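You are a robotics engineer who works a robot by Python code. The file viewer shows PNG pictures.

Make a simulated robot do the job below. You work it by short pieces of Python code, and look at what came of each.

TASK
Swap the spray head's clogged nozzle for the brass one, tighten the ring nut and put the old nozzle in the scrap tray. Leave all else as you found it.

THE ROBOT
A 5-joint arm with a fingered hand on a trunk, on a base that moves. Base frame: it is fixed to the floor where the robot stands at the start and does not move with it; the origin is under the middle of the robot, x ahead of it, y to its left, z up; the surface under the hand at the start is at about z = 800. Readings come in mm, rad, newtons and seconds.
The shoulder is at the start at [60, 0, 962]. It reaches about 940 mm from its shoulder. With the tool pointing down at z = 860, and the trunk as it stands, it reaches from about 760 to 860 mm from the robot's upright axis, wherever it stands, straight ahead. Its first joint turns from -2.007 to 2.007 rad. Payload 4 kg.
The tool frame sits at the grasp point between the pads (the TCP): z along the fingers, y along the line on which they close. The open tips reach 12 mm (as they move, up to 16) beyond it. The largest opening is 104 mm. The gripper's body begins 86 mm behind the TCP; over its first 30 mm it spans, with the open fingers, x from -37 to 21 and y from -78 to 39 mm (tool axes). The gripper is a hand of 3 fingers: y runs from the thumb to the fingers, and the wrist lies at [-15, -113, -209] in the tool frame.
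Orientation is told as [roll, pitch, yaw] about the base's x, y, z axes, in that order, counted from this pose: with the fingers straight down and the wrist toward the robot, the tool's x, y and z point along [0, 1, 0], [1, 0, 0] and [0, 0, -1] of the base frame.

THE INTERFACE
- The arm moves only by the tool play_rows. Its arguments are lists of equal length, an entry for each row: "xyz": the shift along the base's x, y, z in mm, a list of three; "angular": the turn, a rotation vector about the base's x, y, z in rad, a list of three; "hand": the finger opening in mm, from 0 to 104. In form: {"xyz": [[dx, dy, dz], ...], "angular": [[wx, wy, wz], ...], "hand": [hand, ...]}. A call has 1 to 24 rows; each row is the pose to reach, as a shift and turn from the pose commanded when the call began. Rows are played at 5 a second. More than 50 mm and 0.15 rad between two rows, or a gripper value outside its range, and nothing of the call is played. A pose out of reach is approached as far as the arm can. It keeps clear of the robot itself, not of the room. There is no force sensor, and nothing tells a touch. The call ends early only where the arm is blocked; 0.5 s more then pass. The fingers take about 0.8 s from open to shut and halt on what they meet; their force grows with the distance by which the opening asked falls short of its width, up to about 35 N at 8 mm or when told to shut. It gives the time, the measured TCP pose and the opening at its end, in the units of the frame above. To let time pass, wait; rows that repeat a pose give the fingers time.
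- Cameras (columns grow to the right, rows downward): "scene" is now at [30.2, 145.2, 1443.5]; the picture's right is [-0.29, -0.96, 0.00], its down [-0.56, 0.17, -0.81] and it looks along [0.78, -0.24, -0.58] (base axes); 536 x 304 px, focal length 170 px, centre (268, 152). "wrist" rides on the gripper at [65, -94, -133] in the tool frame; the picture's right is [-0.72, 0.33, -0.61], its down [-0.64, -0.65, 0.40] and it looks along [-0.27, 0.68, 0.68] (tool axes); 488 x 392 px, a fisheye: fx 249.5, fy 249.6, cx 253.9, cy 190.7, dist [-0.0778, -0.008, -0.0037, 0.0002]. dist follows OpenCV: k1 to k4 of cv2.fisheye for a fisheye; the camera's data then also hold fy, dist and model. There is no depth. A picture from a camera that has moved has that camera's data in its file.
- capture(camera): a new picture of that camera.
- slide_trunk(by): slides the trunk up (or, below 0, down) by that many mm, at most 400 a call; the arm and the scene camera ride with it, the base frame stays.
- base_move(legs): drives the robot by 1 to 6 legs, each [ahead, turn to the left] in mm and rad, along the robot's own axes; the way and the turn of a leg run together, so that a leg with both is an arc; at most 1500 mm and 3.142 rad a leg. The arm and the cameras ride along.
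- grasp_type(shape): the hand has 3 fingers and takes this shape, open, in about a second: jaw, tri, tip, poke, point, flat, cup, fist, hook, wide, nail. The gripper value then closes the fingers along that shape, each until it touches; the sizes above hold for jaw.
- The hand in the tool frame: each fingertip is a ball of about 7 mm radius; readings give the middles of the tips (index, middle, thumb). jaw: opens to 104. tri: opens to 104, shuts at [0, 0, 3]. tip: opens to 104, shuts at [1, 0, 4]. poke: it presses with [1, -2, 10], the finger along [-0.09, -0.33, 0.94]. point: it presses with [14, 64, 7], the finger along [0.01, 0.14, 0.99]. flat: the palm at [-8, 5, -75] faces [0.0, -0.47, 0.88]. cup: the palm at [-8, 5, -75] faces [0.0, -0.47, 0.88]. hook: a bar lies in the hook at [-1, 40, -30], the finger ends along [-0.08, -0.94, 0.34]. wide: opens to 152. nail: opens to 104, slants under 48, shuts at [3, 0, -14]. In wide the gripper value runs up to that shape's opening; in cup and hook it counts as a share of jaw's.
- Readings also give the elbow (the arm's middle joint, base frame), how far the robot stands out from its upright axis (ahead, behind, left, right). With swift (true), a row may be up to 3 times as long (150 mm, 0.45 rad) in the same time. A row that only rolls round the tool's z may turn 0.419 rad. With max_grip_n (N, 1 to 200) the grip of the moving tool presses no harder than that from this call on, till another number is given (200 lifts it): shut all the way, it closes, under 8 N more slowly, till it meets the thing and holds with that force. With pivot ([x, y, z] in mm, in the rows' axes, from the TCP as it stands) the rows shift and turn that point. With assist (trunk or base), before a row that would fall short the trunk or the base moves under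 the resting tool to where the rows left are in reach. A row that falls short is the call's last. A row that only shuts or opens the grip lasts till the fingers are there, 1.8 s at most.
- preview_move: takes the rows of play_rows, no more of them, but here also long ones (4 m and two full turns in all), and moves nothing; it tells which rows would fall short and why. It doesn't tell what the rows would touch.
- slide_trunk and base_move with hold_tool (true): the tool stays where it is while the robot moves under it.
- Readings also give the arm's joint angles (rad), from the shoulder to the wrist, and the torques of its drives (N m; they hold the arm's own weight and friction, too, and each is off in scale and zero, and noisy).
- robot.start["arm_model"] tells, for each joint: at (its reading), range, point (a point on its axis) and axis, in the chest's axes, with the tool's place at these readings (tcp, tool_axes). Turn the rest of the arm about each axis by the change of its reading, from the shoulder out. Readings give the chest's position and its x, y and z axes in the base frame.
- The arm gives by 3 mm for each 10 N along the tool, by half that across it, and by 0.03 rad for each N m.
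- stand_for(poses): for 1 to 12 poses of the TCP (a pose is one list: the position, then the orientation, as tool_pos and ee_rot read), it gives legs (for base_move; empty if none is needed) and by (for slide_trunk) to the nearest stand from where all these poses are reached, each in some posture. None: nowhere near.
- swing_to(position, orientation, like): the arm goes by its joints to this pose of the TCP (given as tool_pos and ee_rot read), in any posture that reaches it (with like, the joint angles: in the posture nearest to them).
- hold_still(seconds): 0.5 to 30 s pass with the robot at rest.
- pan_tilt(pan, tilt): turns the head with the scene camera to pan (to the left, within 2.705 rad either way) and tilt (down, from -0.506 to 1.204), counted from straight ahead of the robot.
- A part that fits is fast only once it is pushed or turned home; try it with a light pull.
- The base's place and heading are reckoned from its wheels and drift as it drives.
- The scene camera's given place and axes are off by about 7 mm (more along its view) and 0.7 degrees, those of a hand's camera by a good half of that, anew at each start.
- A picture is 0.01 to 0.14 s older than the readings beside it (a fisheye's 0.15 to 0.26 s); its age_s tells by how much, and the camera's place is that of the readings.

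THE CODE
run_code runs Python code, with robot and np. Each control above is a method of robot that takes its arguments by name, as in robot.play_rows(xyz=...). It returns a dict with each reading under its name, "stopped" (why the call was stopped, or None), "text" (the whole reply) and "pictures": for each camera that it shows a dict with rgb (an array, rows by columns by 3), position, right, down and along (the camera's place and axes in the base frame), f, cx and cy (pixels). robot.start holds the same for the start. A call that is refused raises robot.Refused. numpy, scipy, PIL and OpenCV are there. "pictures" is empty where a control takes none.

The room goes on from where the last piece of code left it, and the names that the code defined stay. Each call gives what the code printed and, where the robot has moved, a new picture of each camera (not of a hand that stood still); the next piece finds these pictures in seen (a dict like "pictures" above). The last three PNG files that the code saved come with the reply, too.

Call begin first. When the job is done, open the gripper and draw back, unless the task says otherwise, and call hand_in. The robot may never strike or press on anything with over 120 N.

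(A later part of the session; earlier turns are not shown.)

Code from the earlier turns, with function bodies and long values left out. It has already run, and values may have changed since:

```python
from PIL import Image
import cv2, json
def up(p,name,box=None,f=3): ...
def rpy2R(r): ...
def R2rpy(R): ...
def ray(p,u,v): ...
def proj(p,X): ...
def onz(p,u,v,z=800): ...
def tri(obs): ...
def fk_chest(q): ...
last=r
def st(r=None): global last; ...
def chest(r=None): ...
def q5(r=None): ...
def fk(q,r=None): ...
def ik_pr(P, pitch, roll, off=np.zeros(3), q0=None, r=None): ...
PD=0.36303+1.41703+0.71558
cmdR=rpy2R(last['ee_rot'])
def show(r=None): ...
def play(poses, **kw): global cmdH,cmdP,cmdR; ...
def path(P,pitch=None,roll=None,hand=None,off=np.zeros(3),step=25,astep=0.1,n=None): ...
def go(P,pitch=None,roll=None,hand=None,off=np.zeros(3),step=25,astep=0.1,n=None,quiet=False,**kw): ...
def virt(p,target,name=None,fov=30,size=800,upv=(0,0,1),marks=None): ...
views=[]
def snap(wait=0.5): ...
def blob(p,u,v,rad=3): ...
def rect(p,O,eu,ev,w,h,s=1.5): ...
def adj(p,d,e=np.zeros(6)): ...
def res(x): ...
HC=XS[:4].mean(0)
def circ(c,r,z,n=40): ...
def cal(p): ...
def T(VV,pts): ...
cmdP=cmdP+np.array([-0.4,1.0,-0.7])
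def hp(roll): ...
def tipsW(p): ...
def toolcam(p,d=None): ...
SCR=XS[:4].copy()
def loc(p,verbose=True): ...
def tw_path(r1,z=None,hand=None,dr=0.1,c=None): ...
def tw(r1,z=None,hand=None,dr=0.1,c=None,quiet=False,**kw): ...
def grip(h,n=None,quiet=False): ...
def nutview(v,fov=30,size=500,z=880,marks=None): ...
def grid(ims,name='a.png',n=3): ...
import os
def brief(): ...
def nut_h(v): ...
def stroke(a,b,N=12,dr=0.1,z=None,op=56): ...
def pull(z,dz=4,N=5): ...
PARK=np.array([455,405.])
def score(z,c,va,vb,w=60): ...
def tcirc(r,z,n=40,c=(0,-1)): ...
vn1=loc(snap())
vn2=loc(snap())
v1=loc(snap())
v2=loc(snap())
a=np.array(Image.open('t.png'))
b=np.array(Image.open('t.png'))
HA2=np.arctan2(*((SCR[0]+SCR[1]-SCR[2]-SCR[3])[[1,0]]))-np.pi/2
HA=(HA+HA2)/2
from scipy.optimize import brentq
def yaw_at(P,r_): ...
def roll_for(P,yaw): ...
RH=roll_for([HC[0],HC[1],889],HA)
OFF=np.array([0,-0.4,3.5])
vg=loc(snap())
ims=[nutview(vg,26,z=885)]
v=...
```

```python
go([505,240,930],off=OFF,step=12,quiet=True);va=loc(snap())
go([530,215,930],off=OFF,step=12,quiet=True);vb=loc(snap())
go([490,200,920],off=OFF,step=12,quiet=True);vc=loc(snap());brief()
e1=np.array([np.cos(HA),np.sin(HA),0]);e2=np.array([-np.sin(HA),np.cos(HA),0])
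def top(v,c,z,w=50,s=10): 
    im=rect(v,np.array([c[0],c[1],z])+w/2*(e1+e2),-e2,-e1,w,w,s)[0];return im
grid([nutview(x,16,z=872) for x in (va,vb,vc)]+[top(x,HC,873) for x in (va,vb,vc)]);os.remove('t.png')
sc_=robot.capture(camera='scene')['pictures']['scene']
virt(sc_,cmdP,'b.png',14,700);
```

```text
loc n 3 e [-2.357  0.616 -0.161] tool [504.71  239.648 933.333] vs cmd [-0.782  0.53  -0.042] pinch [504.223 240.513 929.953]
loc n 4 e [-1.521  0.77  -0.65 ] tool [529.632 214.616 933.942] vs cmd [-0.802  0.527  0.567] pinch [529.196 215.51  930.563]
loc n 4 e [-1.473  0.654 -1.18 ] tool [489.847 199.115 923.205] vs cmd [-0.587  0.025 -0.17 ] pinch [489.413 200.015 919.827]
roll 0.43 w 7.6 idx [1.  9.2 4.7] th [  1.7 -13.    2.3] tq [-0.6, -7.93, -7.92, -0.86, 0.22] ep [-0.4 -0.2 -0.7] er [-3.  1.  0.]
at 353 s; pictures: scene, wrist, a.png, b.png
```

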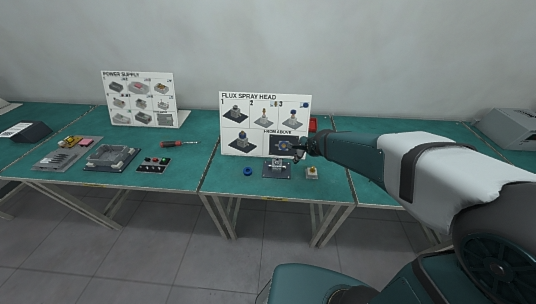

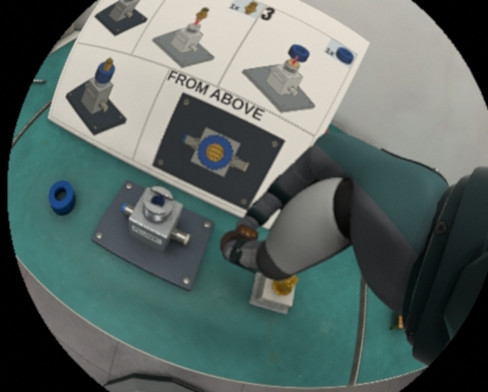

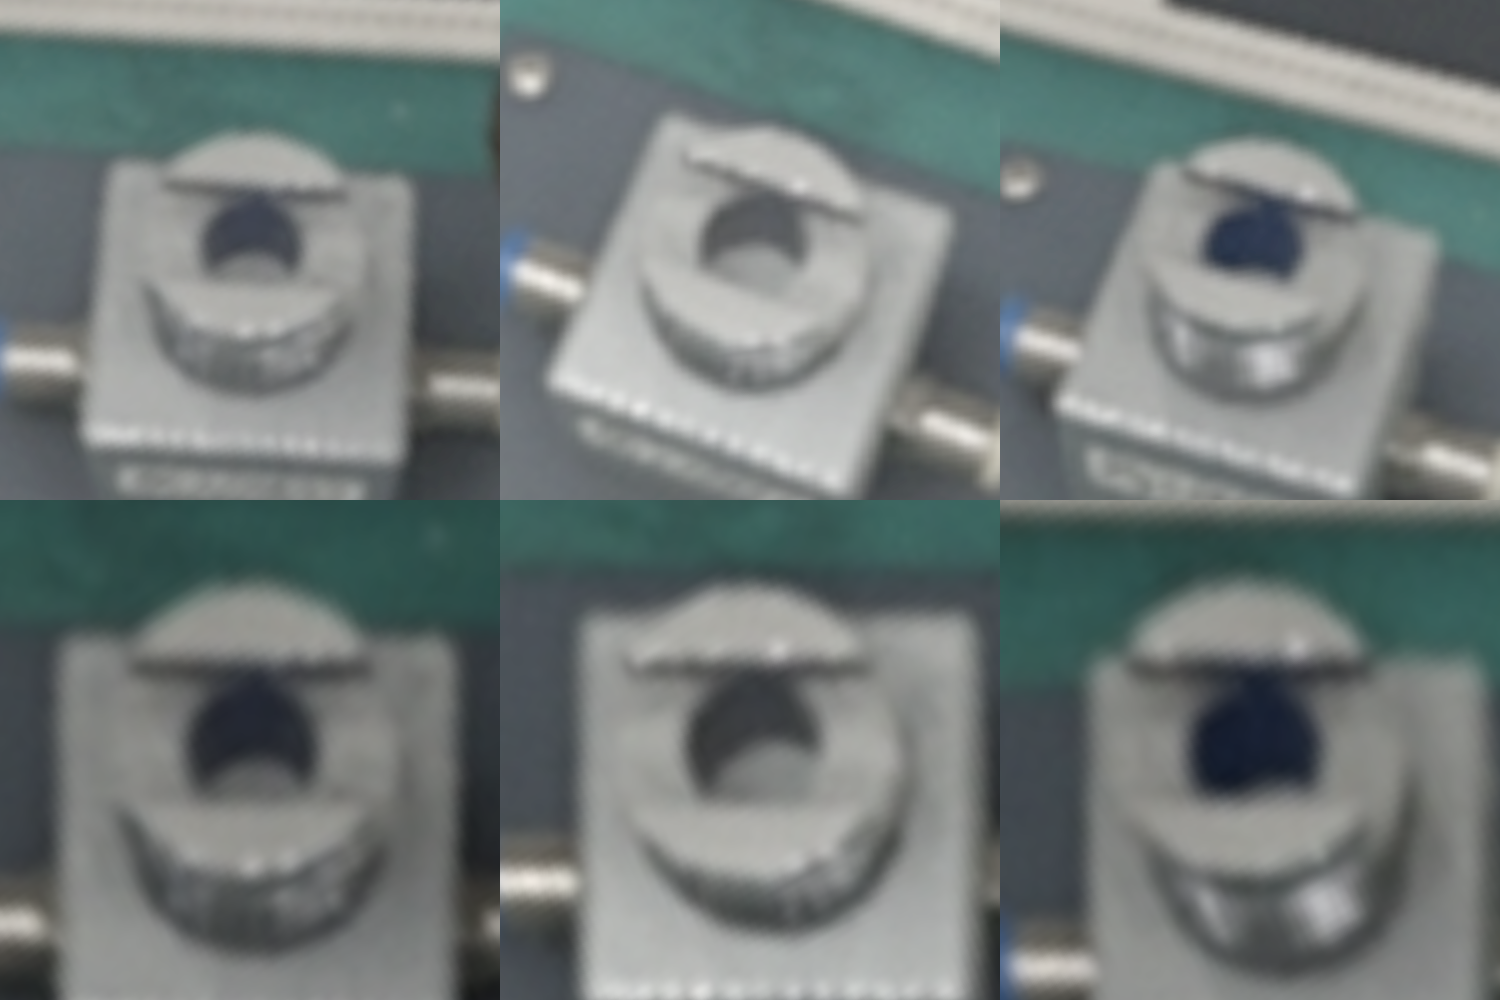

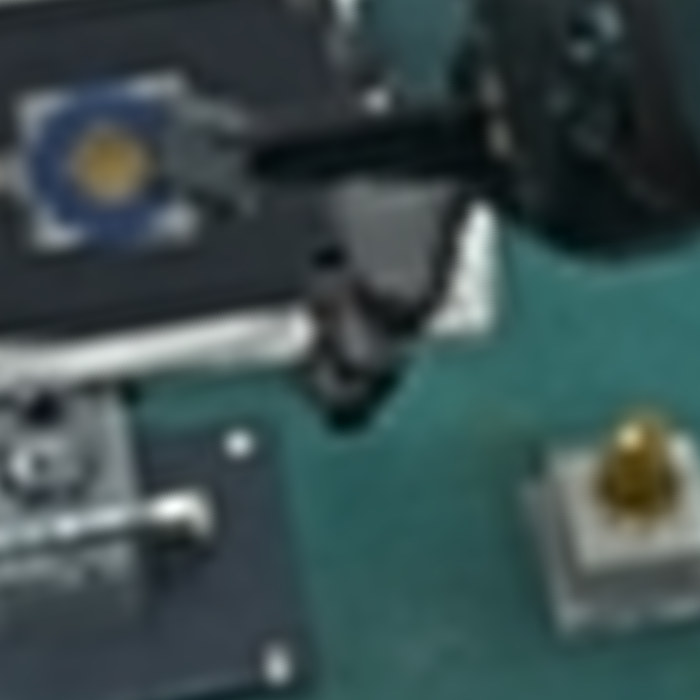

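```python
seatviews=[va,vb,vc]
OP=np.array([590,30.])
go([520,60,920],off=OFF,step=15,quiet=True)
go([OP[0],OP[1],900],off=OFF,step=15,quiet=True)
go([OP[0],OP[1],842],off=OFF,step=8,quiet=True);brief()
def handview(p,fov=16,size=400,marks=None,tg=(0,0,5)):
    tc=toolcam(p);upv=p['tR'].T@np.array([0,0,1.])
    virt(tc,tg,'t.png',fov,size,upv=upv,marks=marks);im=np.array(Image.open('t.png'));os.remove('t.png')
    return (255*(im/255.)**0.7).astype(np.uint8)
ims=[handview(snap())];t0=None;log=[]
for z in np.arange(838,821,-1.5):
    go([OP[0],OP[1],z],off=OFF,n=1,quiet=True);print(z,end=' ');brief()
    log.append(last['joint torques'][1]+last['joint torques'][3])
    ims.append(handview(snap()))
    if len(log)>1 and log[-1]-np.median(log[:-1])>1.3: break
grid(ims,n=4)
```

```text
roll 0.43 w 7.7 idx [1.  9.2 4.7] th [ -0.2 -12.7   3.1] tq [-0.51, -11.27, -7.39, -0.96, 0.24] ep [ 0.2  0.5 -0.3] er [-2. -0.  1.] 
838.0 roll 0.43 w 7.7 idx [1.  9.2 4.7] th [  0.1 -13.5   2.5] tq [-0.59, -12.25, -6.99, -0.95, 0.22] ep [ 0.   0.1 -1. ] er [-2. -0.  1.] 
836.5 roll 0.43 w 7.7 idx [1.  9.2 4.7] th [  0.1 -13.5   2.5] tq [-0.83, -12.32, -6.66, -0.9, 0.21] ep [0.3 2.1 0.2] er [-2. -0.  0.] 
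835.0 roll 0.43 w 7.7 idx [1.  9.2 4.7] th [ -0.6 -13.4   3.4] tq [-0.97, -12.57, -7.07, -0.9, 0.24] ep [0.8 0.1 0.7] er [-2. -0.  0.] 
833.5 roll 0.43 w 7.7 idx [1.  9.2 4.7] th [ -0.6 -13.4   3.4] tq [-0.24, -12.23, -6.78, -0.95, 0.24] ep [ 0.1  2.3 -0.3] er [-2. -0.  0.] 
832.0 roll 0.43 w 7.7 idx [1.  9.2 4.7] th [ -0.6 -13.4   3.4] tq [-0.3, -12.4, -6.97, -1.03, 0.23] ep [ 1.2 -0.1  0.4] er [-2. -0.  0.] 
830.5 roll 0.43 w 7.7 idx [1.  9.2 4.7] th [ -0.6 -13.4   3.4] tq [-0.6, -12.47, -6.73, -0.95, 0.29] ep [ 0.8 -0.1 -0.9] er [-2. -0.  0.] 
829.0 roll 0.43 w 7.6 idx [1.  9.2 4.7] th [  0.5 -13.4   2.9] tq [-0.32, -11.69, -6.05, -0.67, 0.2] ep [ 0.9 -0.1  0.3] er [-2. -0.  0.]
at 366 s; pictures: scene, wrist, a.png
```

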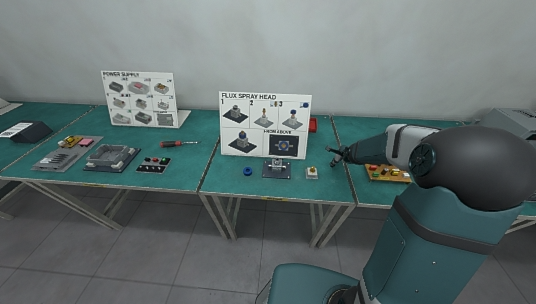

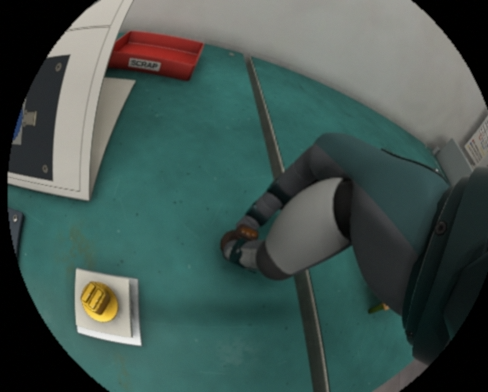

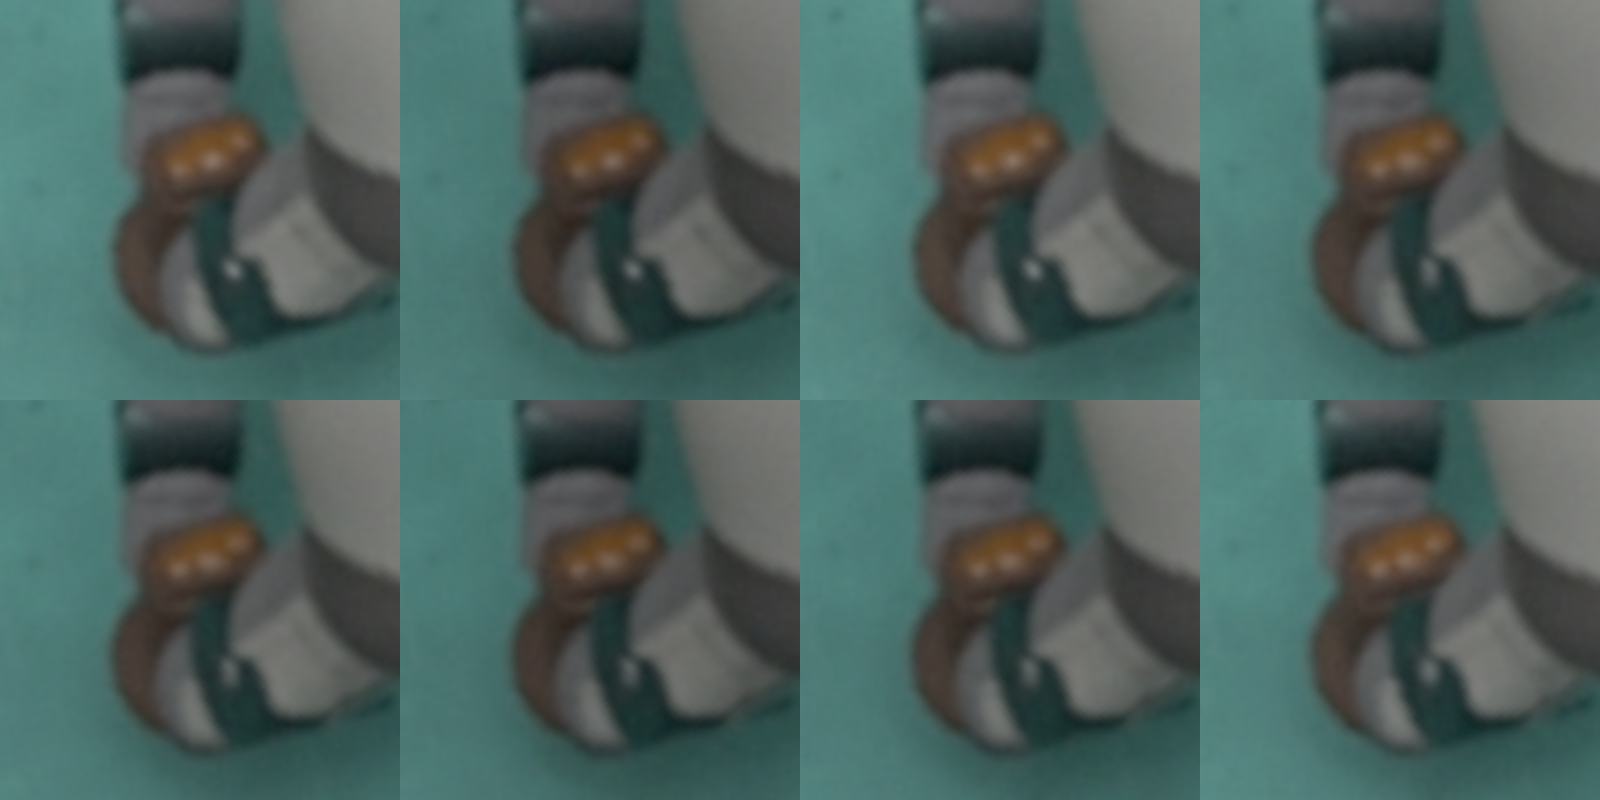

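```python
vtop=cal(views[-1])
play([(cmdP,cmdR,h) for h in (9,13,18,26,36)]);brief()
a=handview(snap(),24,500)
go([OP[0],OP[1],870],off=OFF,step=8,quiet=True)
vo=cal(snap())
b=virt(vo,[OP[0],OP[1],820],None,24,500)['rgb']
c=top(vtop,[523,119.3],847,50,10);d=top(vtop,[523,119.3],824,50,10)
grid([a,b,c,d],n=2)
```

```text
roll 0.43 w 35.5 idx [-0.1 24.9  4.3] th [  0.3 -24.8   3. ] tq [-0.7, -12.4, -6.69, -0.79, 0.22] ep [1.4 0.7 0.2] er [-2. -0.  0.]
at 371 s; pictures: scene, wrist, a.png
```

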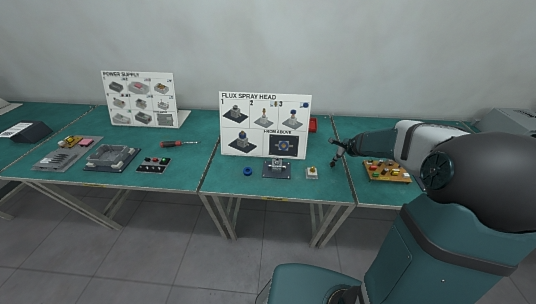

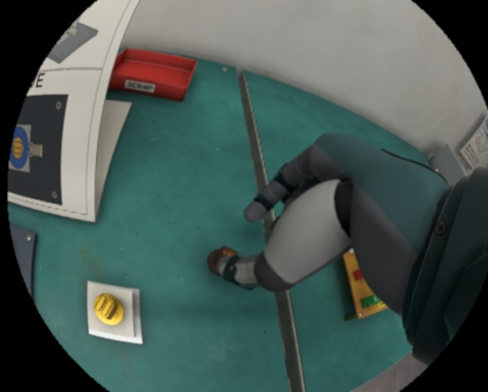

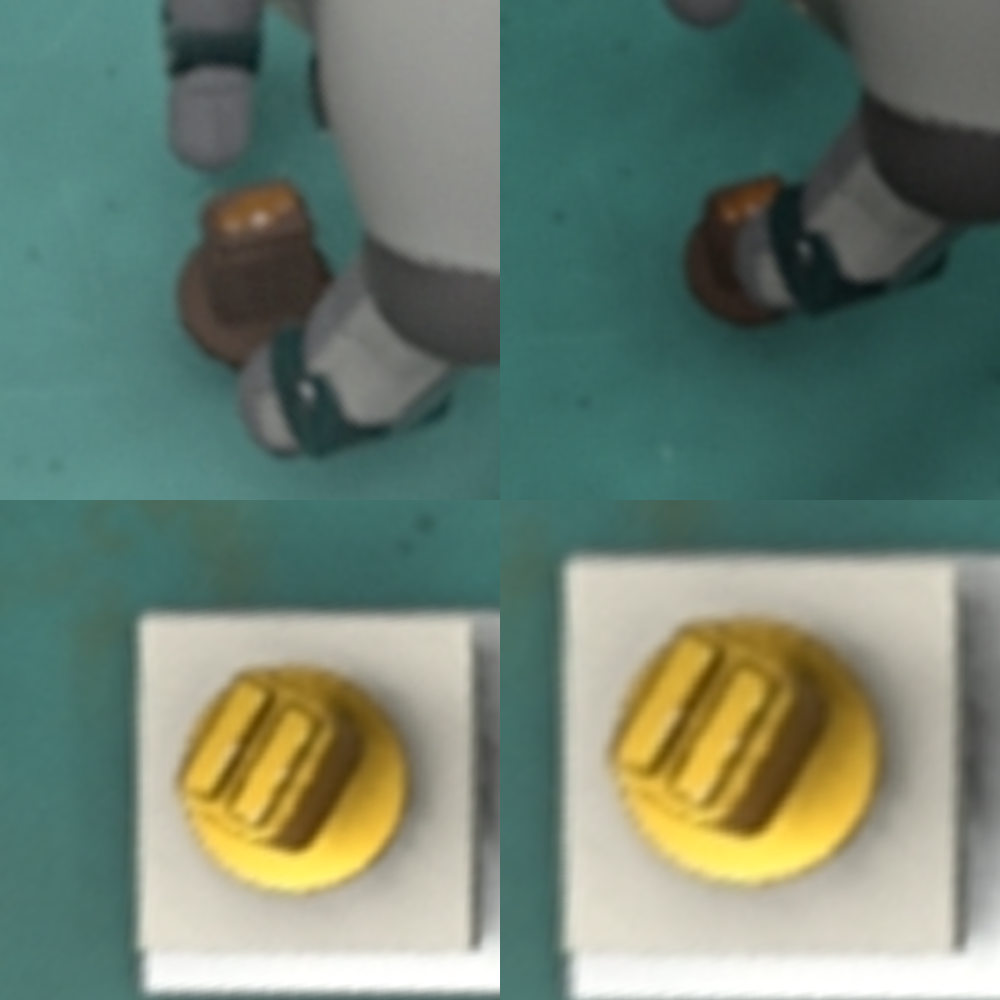

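```python
vtop2=vo
BN=np.array([523.05,119.5]);BZ=837.5
go([OP[0],OP[1],890],off=OFF,quiet=True)
go([BN[0],BN[1],890],off=OFF,step=15,quiet=True)
tw(-0.75,z=890,c=BN,quiet=True)
print(np.degrees(np.arctan2(cmdR[1,1],cmdR[0,1])))
go([BN[0],BN[1],860],off=OFF,step=10,quiet=True)
go([BN[0],BN[1],BZ],off=OFF,step=5,quiet=True);brief()
p=snap();v=cal(p)
virt(v,[BN[0],BN[1],835],'a.png',28,800,marks=circ(BN,13.2,824.5)+circ(BN,8,846,16)+tipsW(v).tolist());print(tipsW(v))
```

```text
49.33371823166577
roll -0.75 w 36.1 idx [-0.1 24.9  4.3] th [  0.2 -25.9   3.1] tq [-0.56, -10.38, -6.29, -0.87, 0.23] ep [1.1 1.  0.5] er [-3.  3. -2.] 
[[541.018 139.418 837.848]
 [508.611 129.202 886.129]
 [507.194 101.508 838.85 ]]
at 379 s; pictures: scene, wrist, a.png
```

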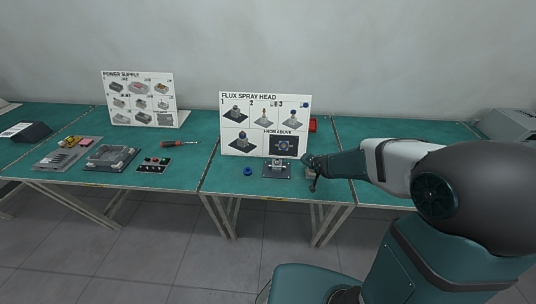

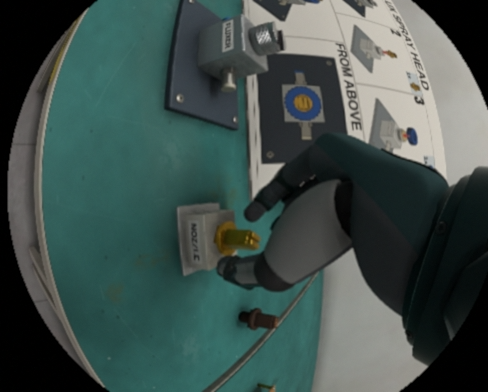

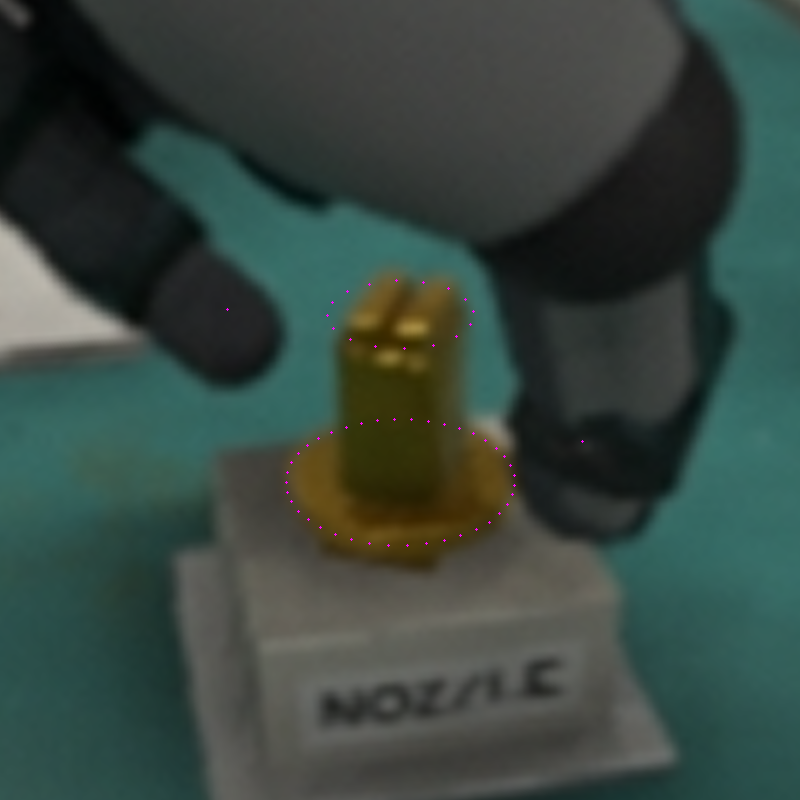

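```python
def bview(v,fov=24,size=500,c=None,z=835,marks=None):
    c=BN if c is None else c
    virt(v,[c[0],c[1],z],'t.png',fov,size,marks=marks);im=np.array(Image.open('t.png'));os.remove('t.png')
    return (255*(im/255.)**0.75).astype(np.uint8)
BNc=BN+[-0.4,-0.4]
tw(-0.75,z=BZ,c=BNc,quiet=True)
grip(20,quiet=True);grip(0,3,quiet=True);brief();ims=[bview(cal(snap()))]
for r_ in (-0.55,-0.3):
    tw(r_,z=BZ,c=BNc,dr=0.05,quiet=True);brief();ims.append(bview(cal(snap())))
grid(ims)
```

```text
roll -0.75 w 9.0 idx [ 1.8 11.5  3.9] th [  0.4 -12.1   2.5] tq [-0.45, -9.84, -6.4, -0.89, 0.22] ep [-0.5  1.5  0.8] er [-1.  1. -1.] 
roll -0.55 w 9.6 idx [ 1.8 11.5  3.9] th [  0.3 -11.9   3.1] tq [-1.41, -9.35, -6.55, -0.66, 0.22] ep [ 0.2 -0.4  1.8] er [-3. -1.  2.] 
roll -0.30 w 9.5 idx [ 1.1 10.7  4.3] th [  0.3 -11.9   3.1] tq [-0.62, -9.67, -6.99, -0.67, 0.26] ep [-0.1  0.4  0.3] er [-0.  1.  1.]
at 386 s; pictures: scene, wrist, a.png
```

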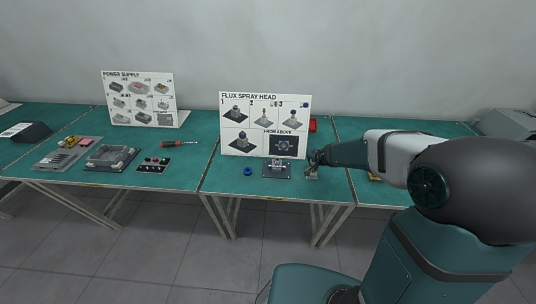

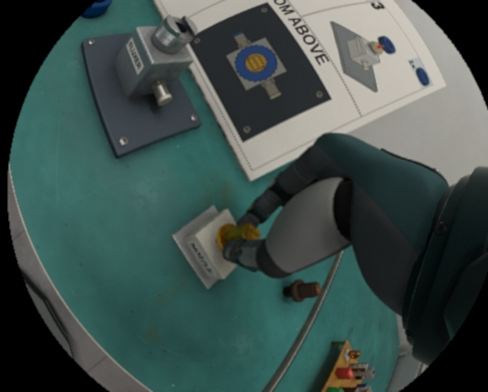

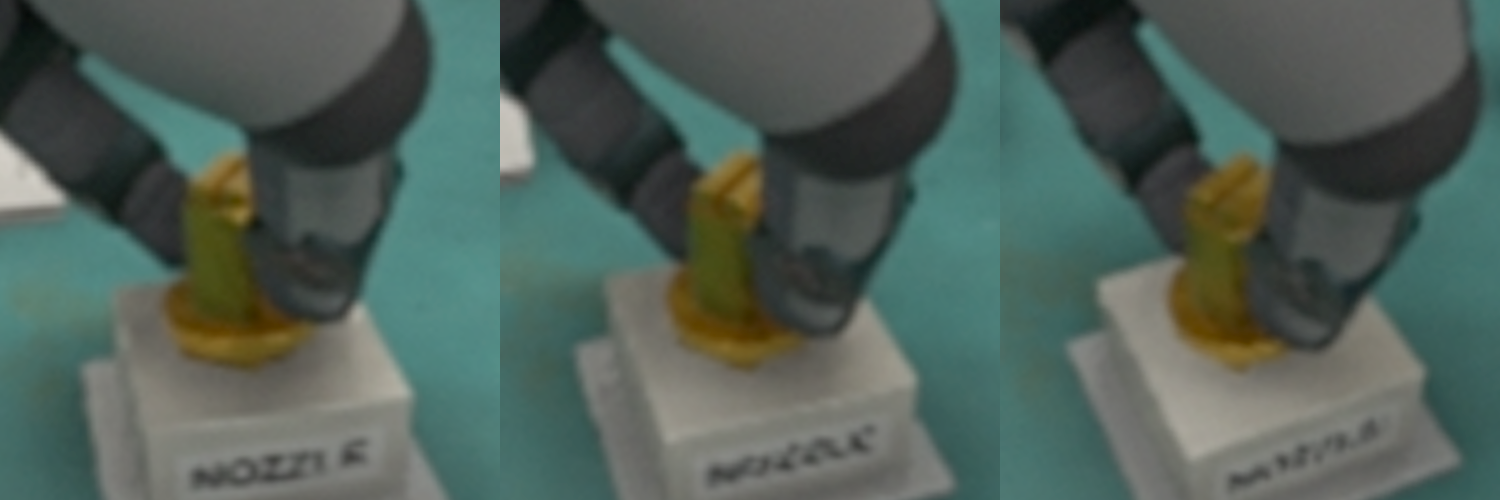

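```python
ims=[]
grip(28,quiet=True);ims.append(bview(cal(snap())))
for r_ in (0.05,RH):
    grip(0,3,quiet=True);brief()
    tw(r_,z=BZ,c=BNc,dr=0.05,quiet=True);brief();ims.append(bview(cal(snap())))
    grip(28,quiet=True);ims.append(bview(cal(snap())))
grid(ims)
```

```text
roll -0.30 w 4.9 idx [ 0.2 10.3  4.7] th [  0.1 -12.6   3.3] tq [-0.45, -10.6, -6.8, -0.7, 0.22] ep [-0.1  0.6  0.3] er [-0.  1.  1.] 
roll 0.05 w 4.1 idx [ 0.2 10.3  4.7] th [  0.1 -12.6   3.3] tq [-0.8, -10.43, -6.86, -0.64, 0.18] ep [-0.2 -0.2  0.6] er [-6.  2.  2.] 
roll 0.05 w 8.2 idx [ 0.9 11.4  4.2] th [ -0.2 -12.7   3.1] tq [-0.57, -11.16, -7.69, -1.03, 0.25] ep [-0.5 -0.1  0.3] er [-6.  4.  2.] 
roll 0.43 w 6.6 idx [ 0.9 11.4  4.2] th [ -0.2 -12.7   3.1] tq [-1.24, -9.94, -6.84, -0.99, 0.22] ep [-0.   0.2  0.1] er [-4. -2.  1.]
at 400 s; pictures: scene, wrist, a.png
```

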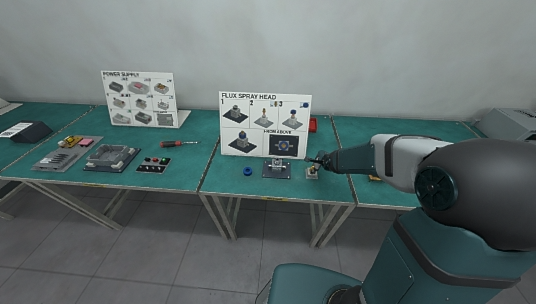

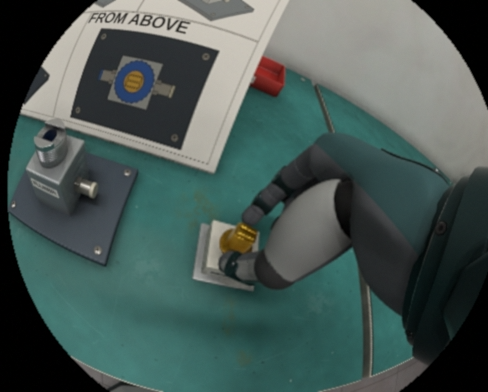

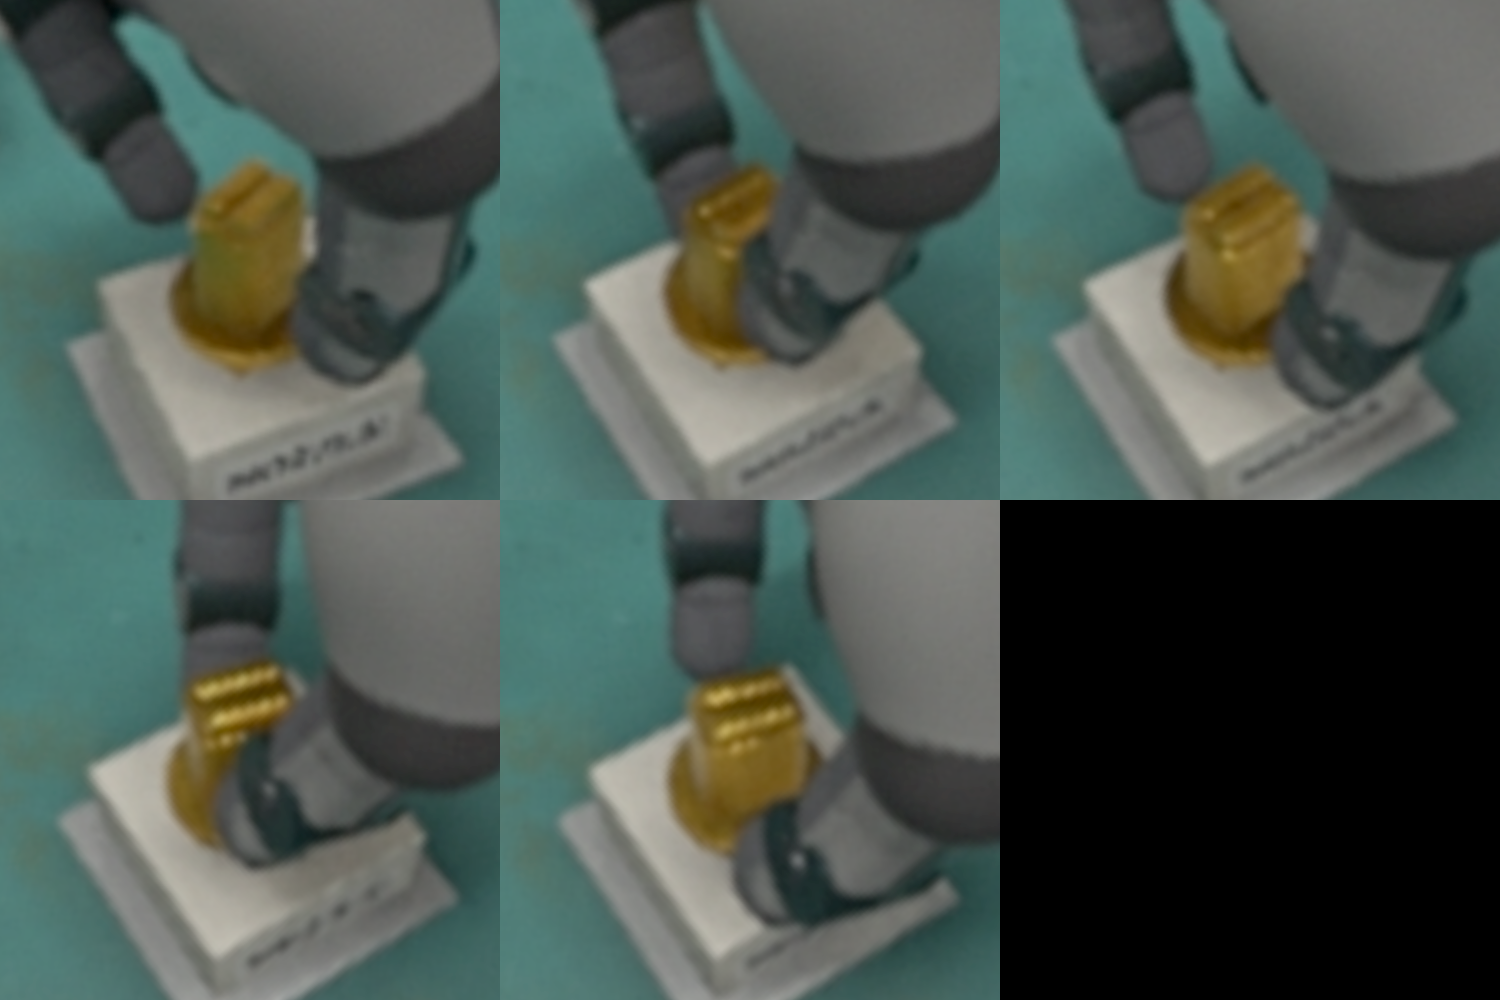

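```python
def topw(v,c,z,w=30,s=16,yaw=0.,marks=None):
    a=np.array([np.cos(yaw),np.sin(yaw),0]);b=np.array([-np.sin(yaw),np.cos(yaw),0])
    im=rect(v,np.array([c[0],c[1],z])+w/2*(a+b),-b,-a,w,w,s)[0].copy()
    n=im.shape[0]
    for k in range(-2,3):
        y=int(n/2+k*5*s);im[y,::4]=(255,0,255);im[::4,y]=(255,0,255)
    return im
def slit_angle(v,c,z,R=5.0,cen=(0,0)):
    im=rect(v,np.array([c[0]+10,c[1]+10,z]),np.array([0,-1,0.]),np.array([-1,0,0.]),20,20,10)[0].astype(float)
    g=im[...,0]+im[...,1];g=cv2.GaussianBlur(g,(0,0),3)
    gy,gx=np.gradient(g);yy,xx=np.mgrid[:200,:200];m=np.hypot(xx-100,yy-100)<R*10
    J=np.array([[np.sum(gx[m]**2),np.sum(gx[m]*gy[m])],[np.sum(gx[m]*gy[m]),np.sum(gy[m]**2)]])
    w,V=np.linalg.eigh(J);n=V[:,1]
    nx,ny=-n[1],-n[0]
    a=np.degrees(np.arctan2(ny,nx));return (a+90)%180-90
print('check',slit_angle(vtop,[523,119.3],847.5),slit_angle(vtop2,[523,119.3],847.5))
YB=np.arctan2(cmdR[1,1],cmdR[0,1]);print('pinch yaw',np.degrees(YB))
v0=loc(views[-1]);print(slit_angle(v0,BN,847.5))
ims=[topw(v0,BN,847.5,yaw=YB),topw(v0,BN,824.5,yaw=YB),topw(v0,BN,818.6,w=60,s=8,yaw=HA)]
grip(0,6,quiet=True);brief()
pg=snap();v1=loc(pg);print(slit_angle(v1,BN,847.5))
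ims+=[topw(v1,BN,847.5,yaw=YB),topw(v1,BN,824.5,yaw=YB),topw(v1,BN,818.6,w=60,s=8,yaw=HA)]
grid(ims)
```

```text
check 69.7099694433559 70.2865244530783
pinch yaw -8.333563159884227
loc n 3 e [-1.02   1.309 -0.493] tool [522.372 119.549 841.019] vs cmd [-0.539  1.424  0.144] pinch [522.11  120.506 837.639]
-5.743352682521163
roll 0.43 w 6.7 idx [1.9 9.6 4.2] th [  0.6 -14.4   2.8] tq [-0.62, -10.27, -6.65, -0.87, 0.24] ep [ 0.1  0.4 -0.1] er [-4. -2.  3.] 
loc n 3 e [-1.188  1.261 -0.43 ] tool [522.287 119.498 840.872] vs cmd [-0.624  1.373 -0.003] pinch [522.025 120.455 837.492]
-2.9533622544486775
at 402 s; pictures: scene, wrist, a.png
```

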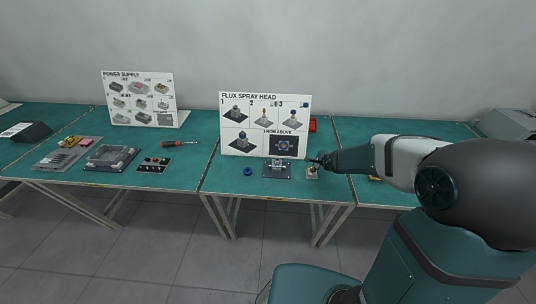

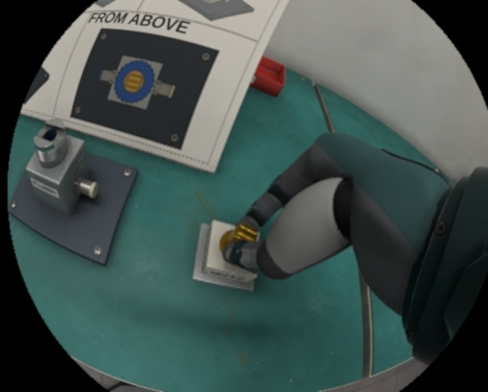

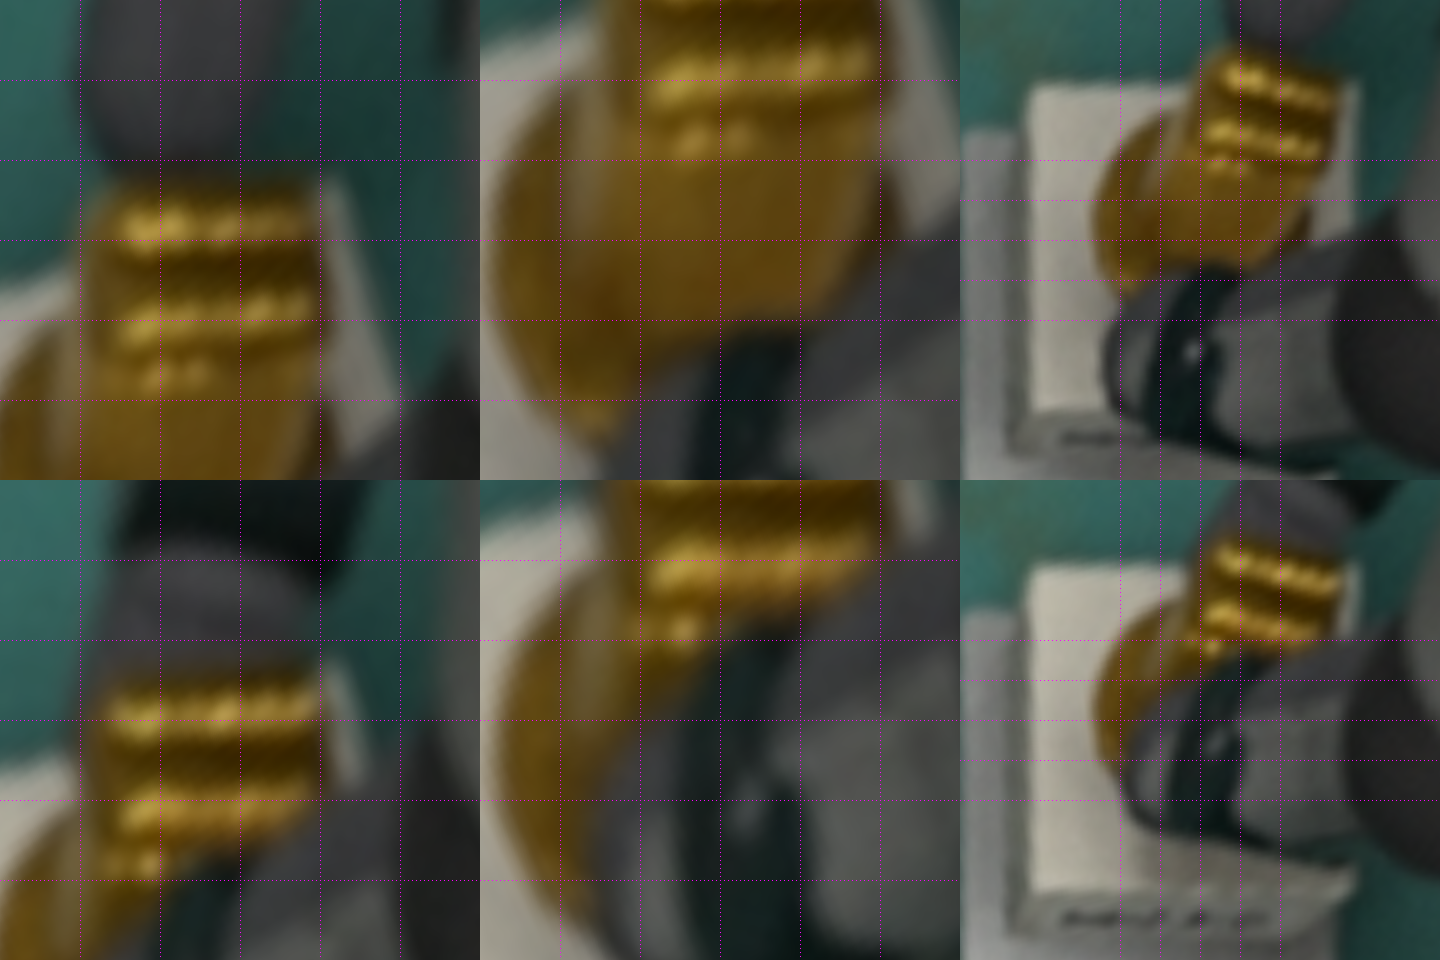

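```python
RH2=roll_for([HC[0],HC[1],889],HA-np.radians(5));print(RH2)
tw(RH2,z=BZ,c=BNc,dr=0.04,quiet=True,max_grip_n=3)
grip(26,quiet=True)
YB=np.arctan2(cmdR[1,1],cmdR[0,1]);print('pinch yaw',np.degrees(YB))
p0=snap();v0=loc(p0);print(slit_angle(v0,BN+[-1.5,1.5],847.5))
ims=[topw(v0,BN,847.5,yaw=YB),topw(v0,BN,824.5,yaw=YB),topw(v0,BN,818.6,w=60,s=8,yaw=HA)]
grip(0,6,quiet=True);brief()
pg=snap();v1=loc(pg);print(slit_angle(v1,BN+[-1.5,1.5],847.5))
ims+=[topw(v1,BN,847.5,yaw=YB),topw(v1,BN,824.5,yaw=YB),topw(v1,BN,818.6,w=60,s=8,yaw=HA)]
grid(ims)
```

```text
0.5353590518969998
pinch yaw -13.354030240482135
loc n 3 e [-1.522  1.213 -0.246] tool [522.152 119.475 840.52 ] vs cmd [-0.616  1.612 -0.276] pinch [522.028 120.705 837.222]
-9.214840888030267
roll 0.54 w 7.7 idx [ 1.  11.1  3.6] th [ -0.4 -11.9   3.4] tq [-0.39, -10.62, -6.9, -0.97, 0.24] ep [-0.1  0.8  0.1] er [-2.  1.  5.] 
loc n 3 e [-1.662  1.093  0.005] tool [521.738 119.468 840.723] vs cmd [-1.029  1.605 -0.073] pinch [521.613 120.698 837.425]
-5.6410176073492835
at 407 s; pictures: scene, wrist, a.png
```

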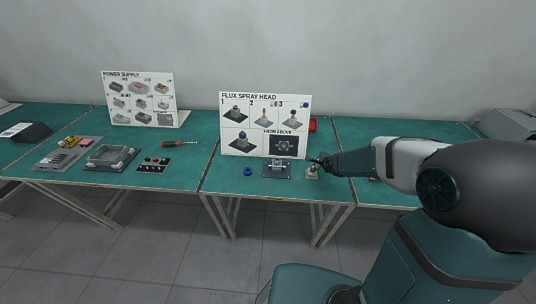

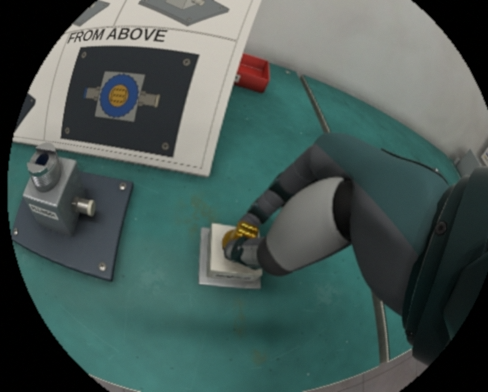

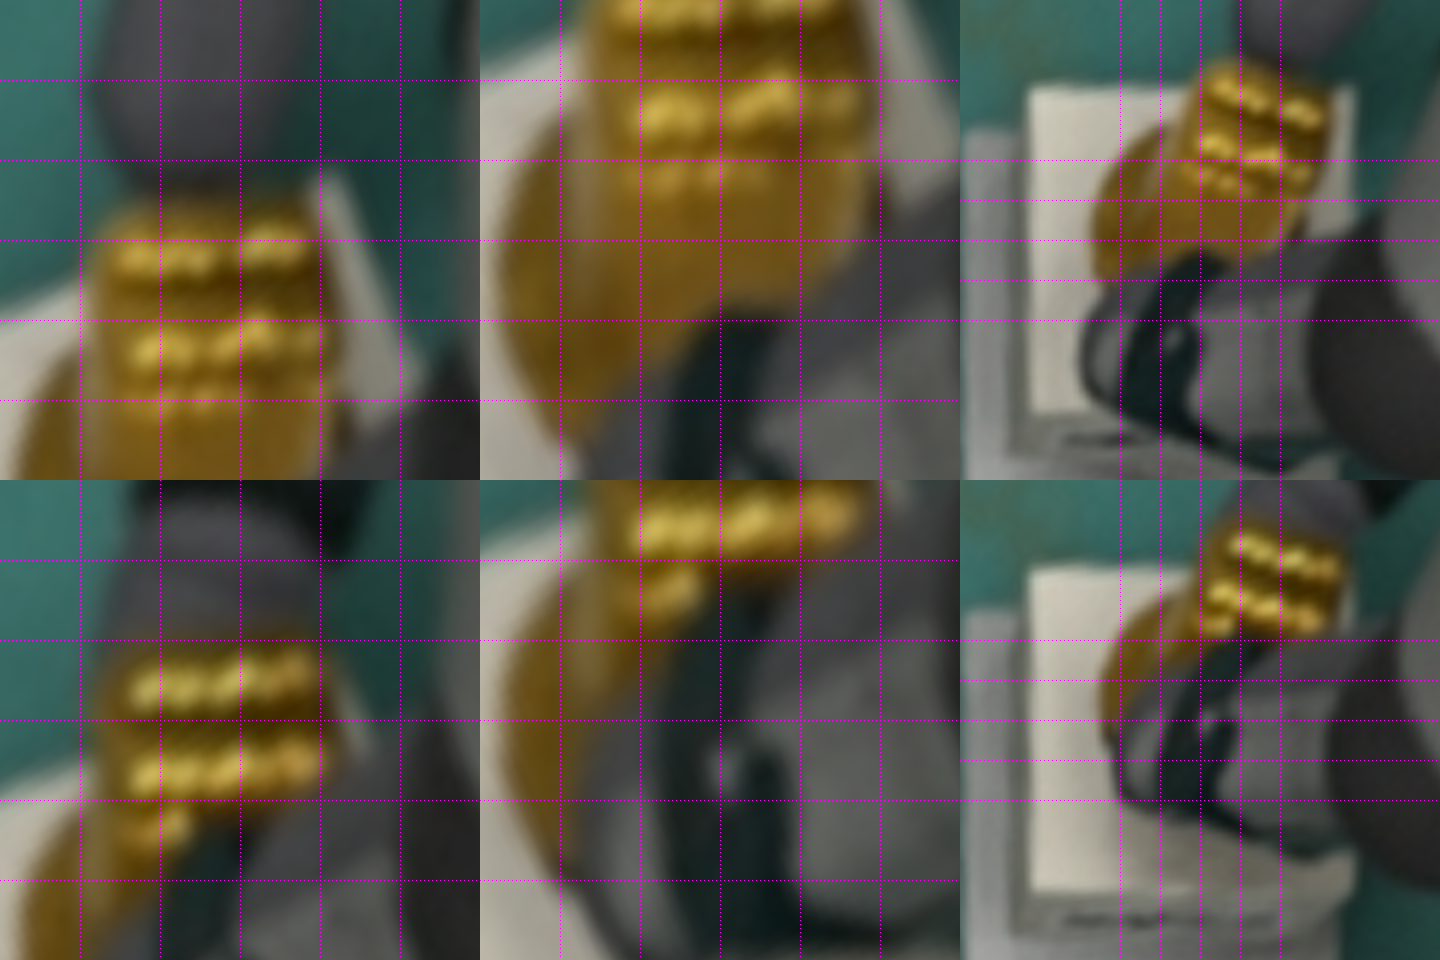

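```python
ims=[handview(pg,16,500)]
for z in (842,850,860,885):
    go([BNc[0],BNc[1],z],off=OFF,step=3 if z<870 else 8,quiet=True);brief()
    ims.append(handview(snap(),16,500))
go([505,170,925],off=OFF,step=12,quiet=True);brief()
ph=snap();ims.append(handview(ph,16,500))
grid(ims)
```

```text
roll 0.54 w 7.3 idx [ 1.  11.1  3.6] th [ -0.5 -10.7   3.4] tq [-0.47, -10.6, -7.39, -1.22, 0.24] ep [ 0.4  0.2 -0.1] er [-3.  1.  0.] 
roll 0.54 w 7.5 idx [ 1.  11.1  3.6] th [ -0.5 -10.7   3.4] tq [-0.68, -9.85, -7.03, -0.92, 0.21] ep [ 1.3  0.2 -0.9] er [-2. -0.  2.] 
roll 0.54 w 7.5 idx [ 1.  11.1  3.6] th [ -0.5 -10.7   3.4] tq [-0.72, -9.04, -7.12, -0.82, 0.24] ep [1.3 0.5 0.6] er [-2. -1.  2.] 
roll 0.54 w 7.5 idx [ 1.  11.1  3.6] th [ -0.5 -10.7   3.4] tq [-0.83, -8.38, -7.57, -0.9, 0.19] ep [0.  0.3 0.9] er [-2. -2.  2.] 
roll 0.54 w 7.5 idx [ 1.  11.1  3.6] th [ -0.5 -10.7   3.4] tq [-1.06, -7.95, -7.51, -1.01, 0.27] ep [ 0.3 -1.2 -0.1] er [ 0. -1. -2.]
at 415 s; pictures: scene, wrist, a.png
```

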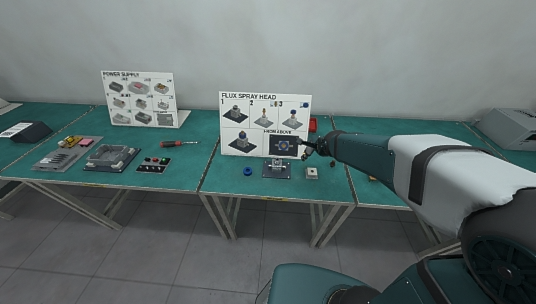

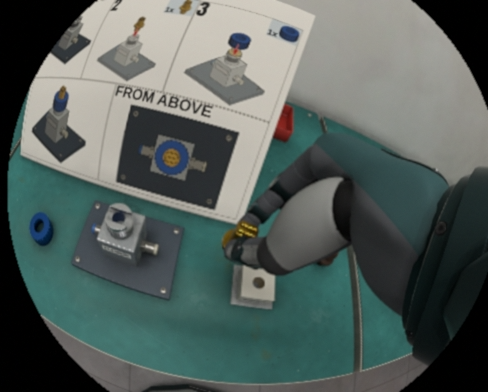

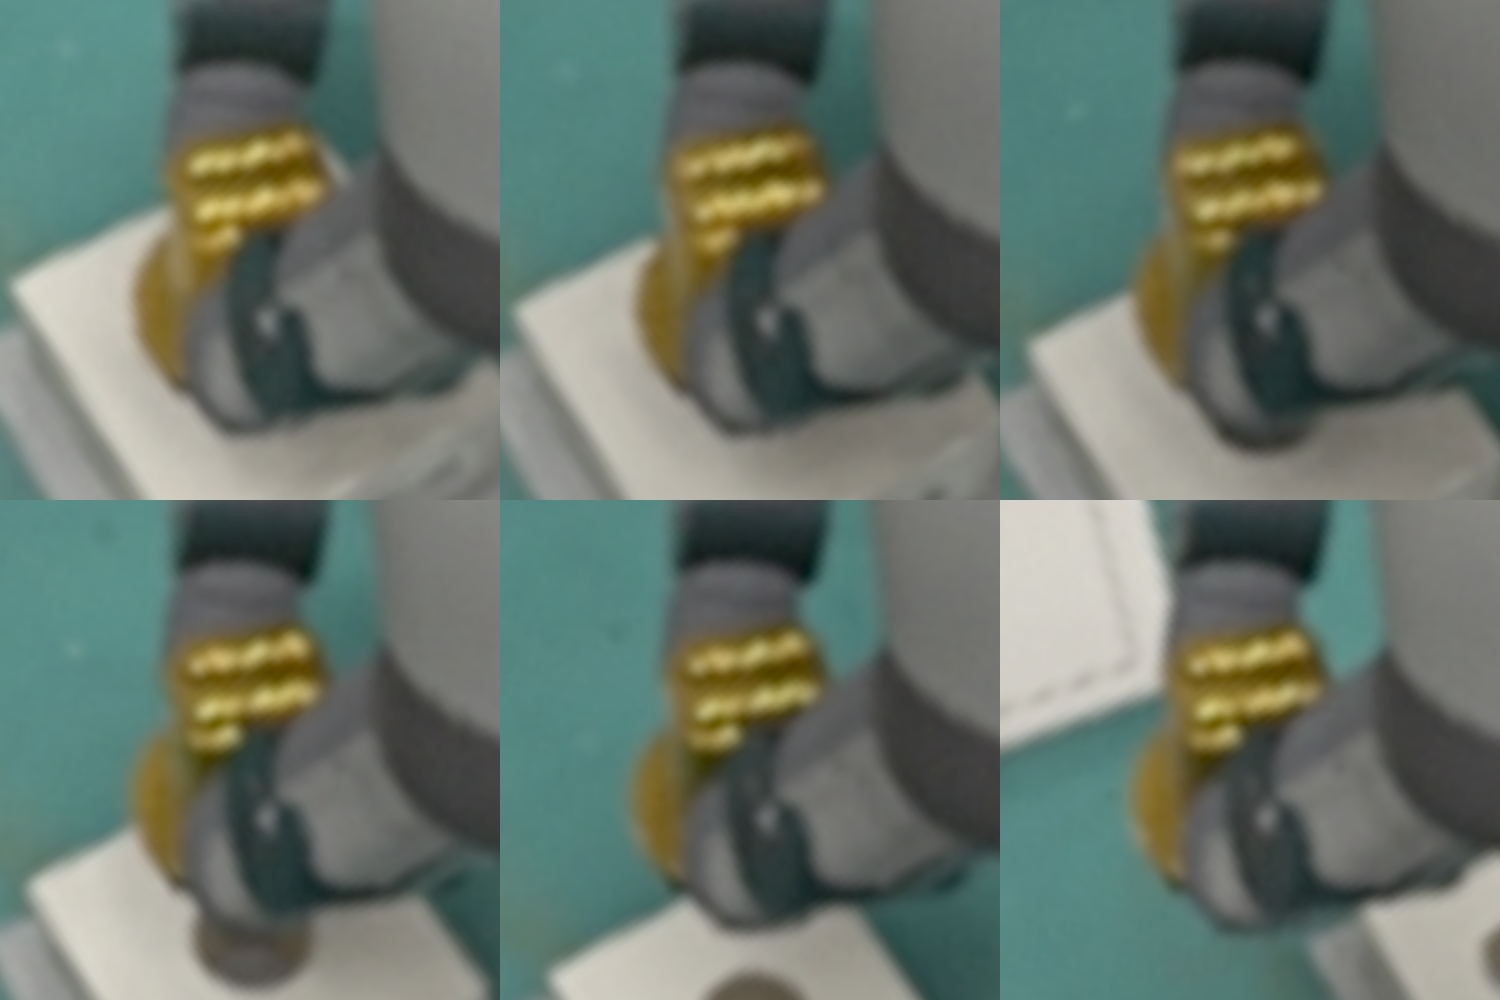

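```python
vh=loc(ph)
for k in range(1,6):
    v=cal(views[-k]);c=v['tp']+v['tR']@OFF;print(k,slit_angle(v,c[:2]+[0.5,0],c[2]+10.2)-np.degrees(np.arctan2(v['tR'][1,1],v['tR'][0,1])))
side=[p for p in views if abs(p['q'][4]+0.75)<0.02][0];vside=loc(side)
sv=seatviews+[vh,vside,v1]
ims=[]
def seatmarks(zl,zf,c=HC):
    m=[]
    for t in np.linspace(-12.5,12.5,11):
        for s_ in (-7.1,7.1): m.append(np.array([c[0],c[1],zl])+e1*s_+e2*t)
    m+= [x for x in circ(c,14.4,zl,60) if abs((np.array(x)-[c[0],c[1],0])@e1)>7.1]
    return m+circ(c,6.5,zf,24)
for v in sv: ims.append(nutview(v,13,z=872,marks=seatmarks(875,872.5)))
grid(ims);os.remove('t.png')
```

```text
loc n 4 e [-1.835  0.259 -0.301] tool [505.822 168.669 928.419] vs cmd [ 0.565 -0.116  0.123] pinch [505.565 169.876 925.12 ]
1 7.533281404062275
2 5.313849787856846
3 5.595819394840879
4 4.871810403617534
5 6.362860815507478
loc n 2 e [-0.855  1.179  0.359] tool [520.834 123.19  841.061] vs cmd [ 15.578 -45.594 -87.235] pinch [521.864 121.77  838.006]
at 415 s; pictures: a.png
```

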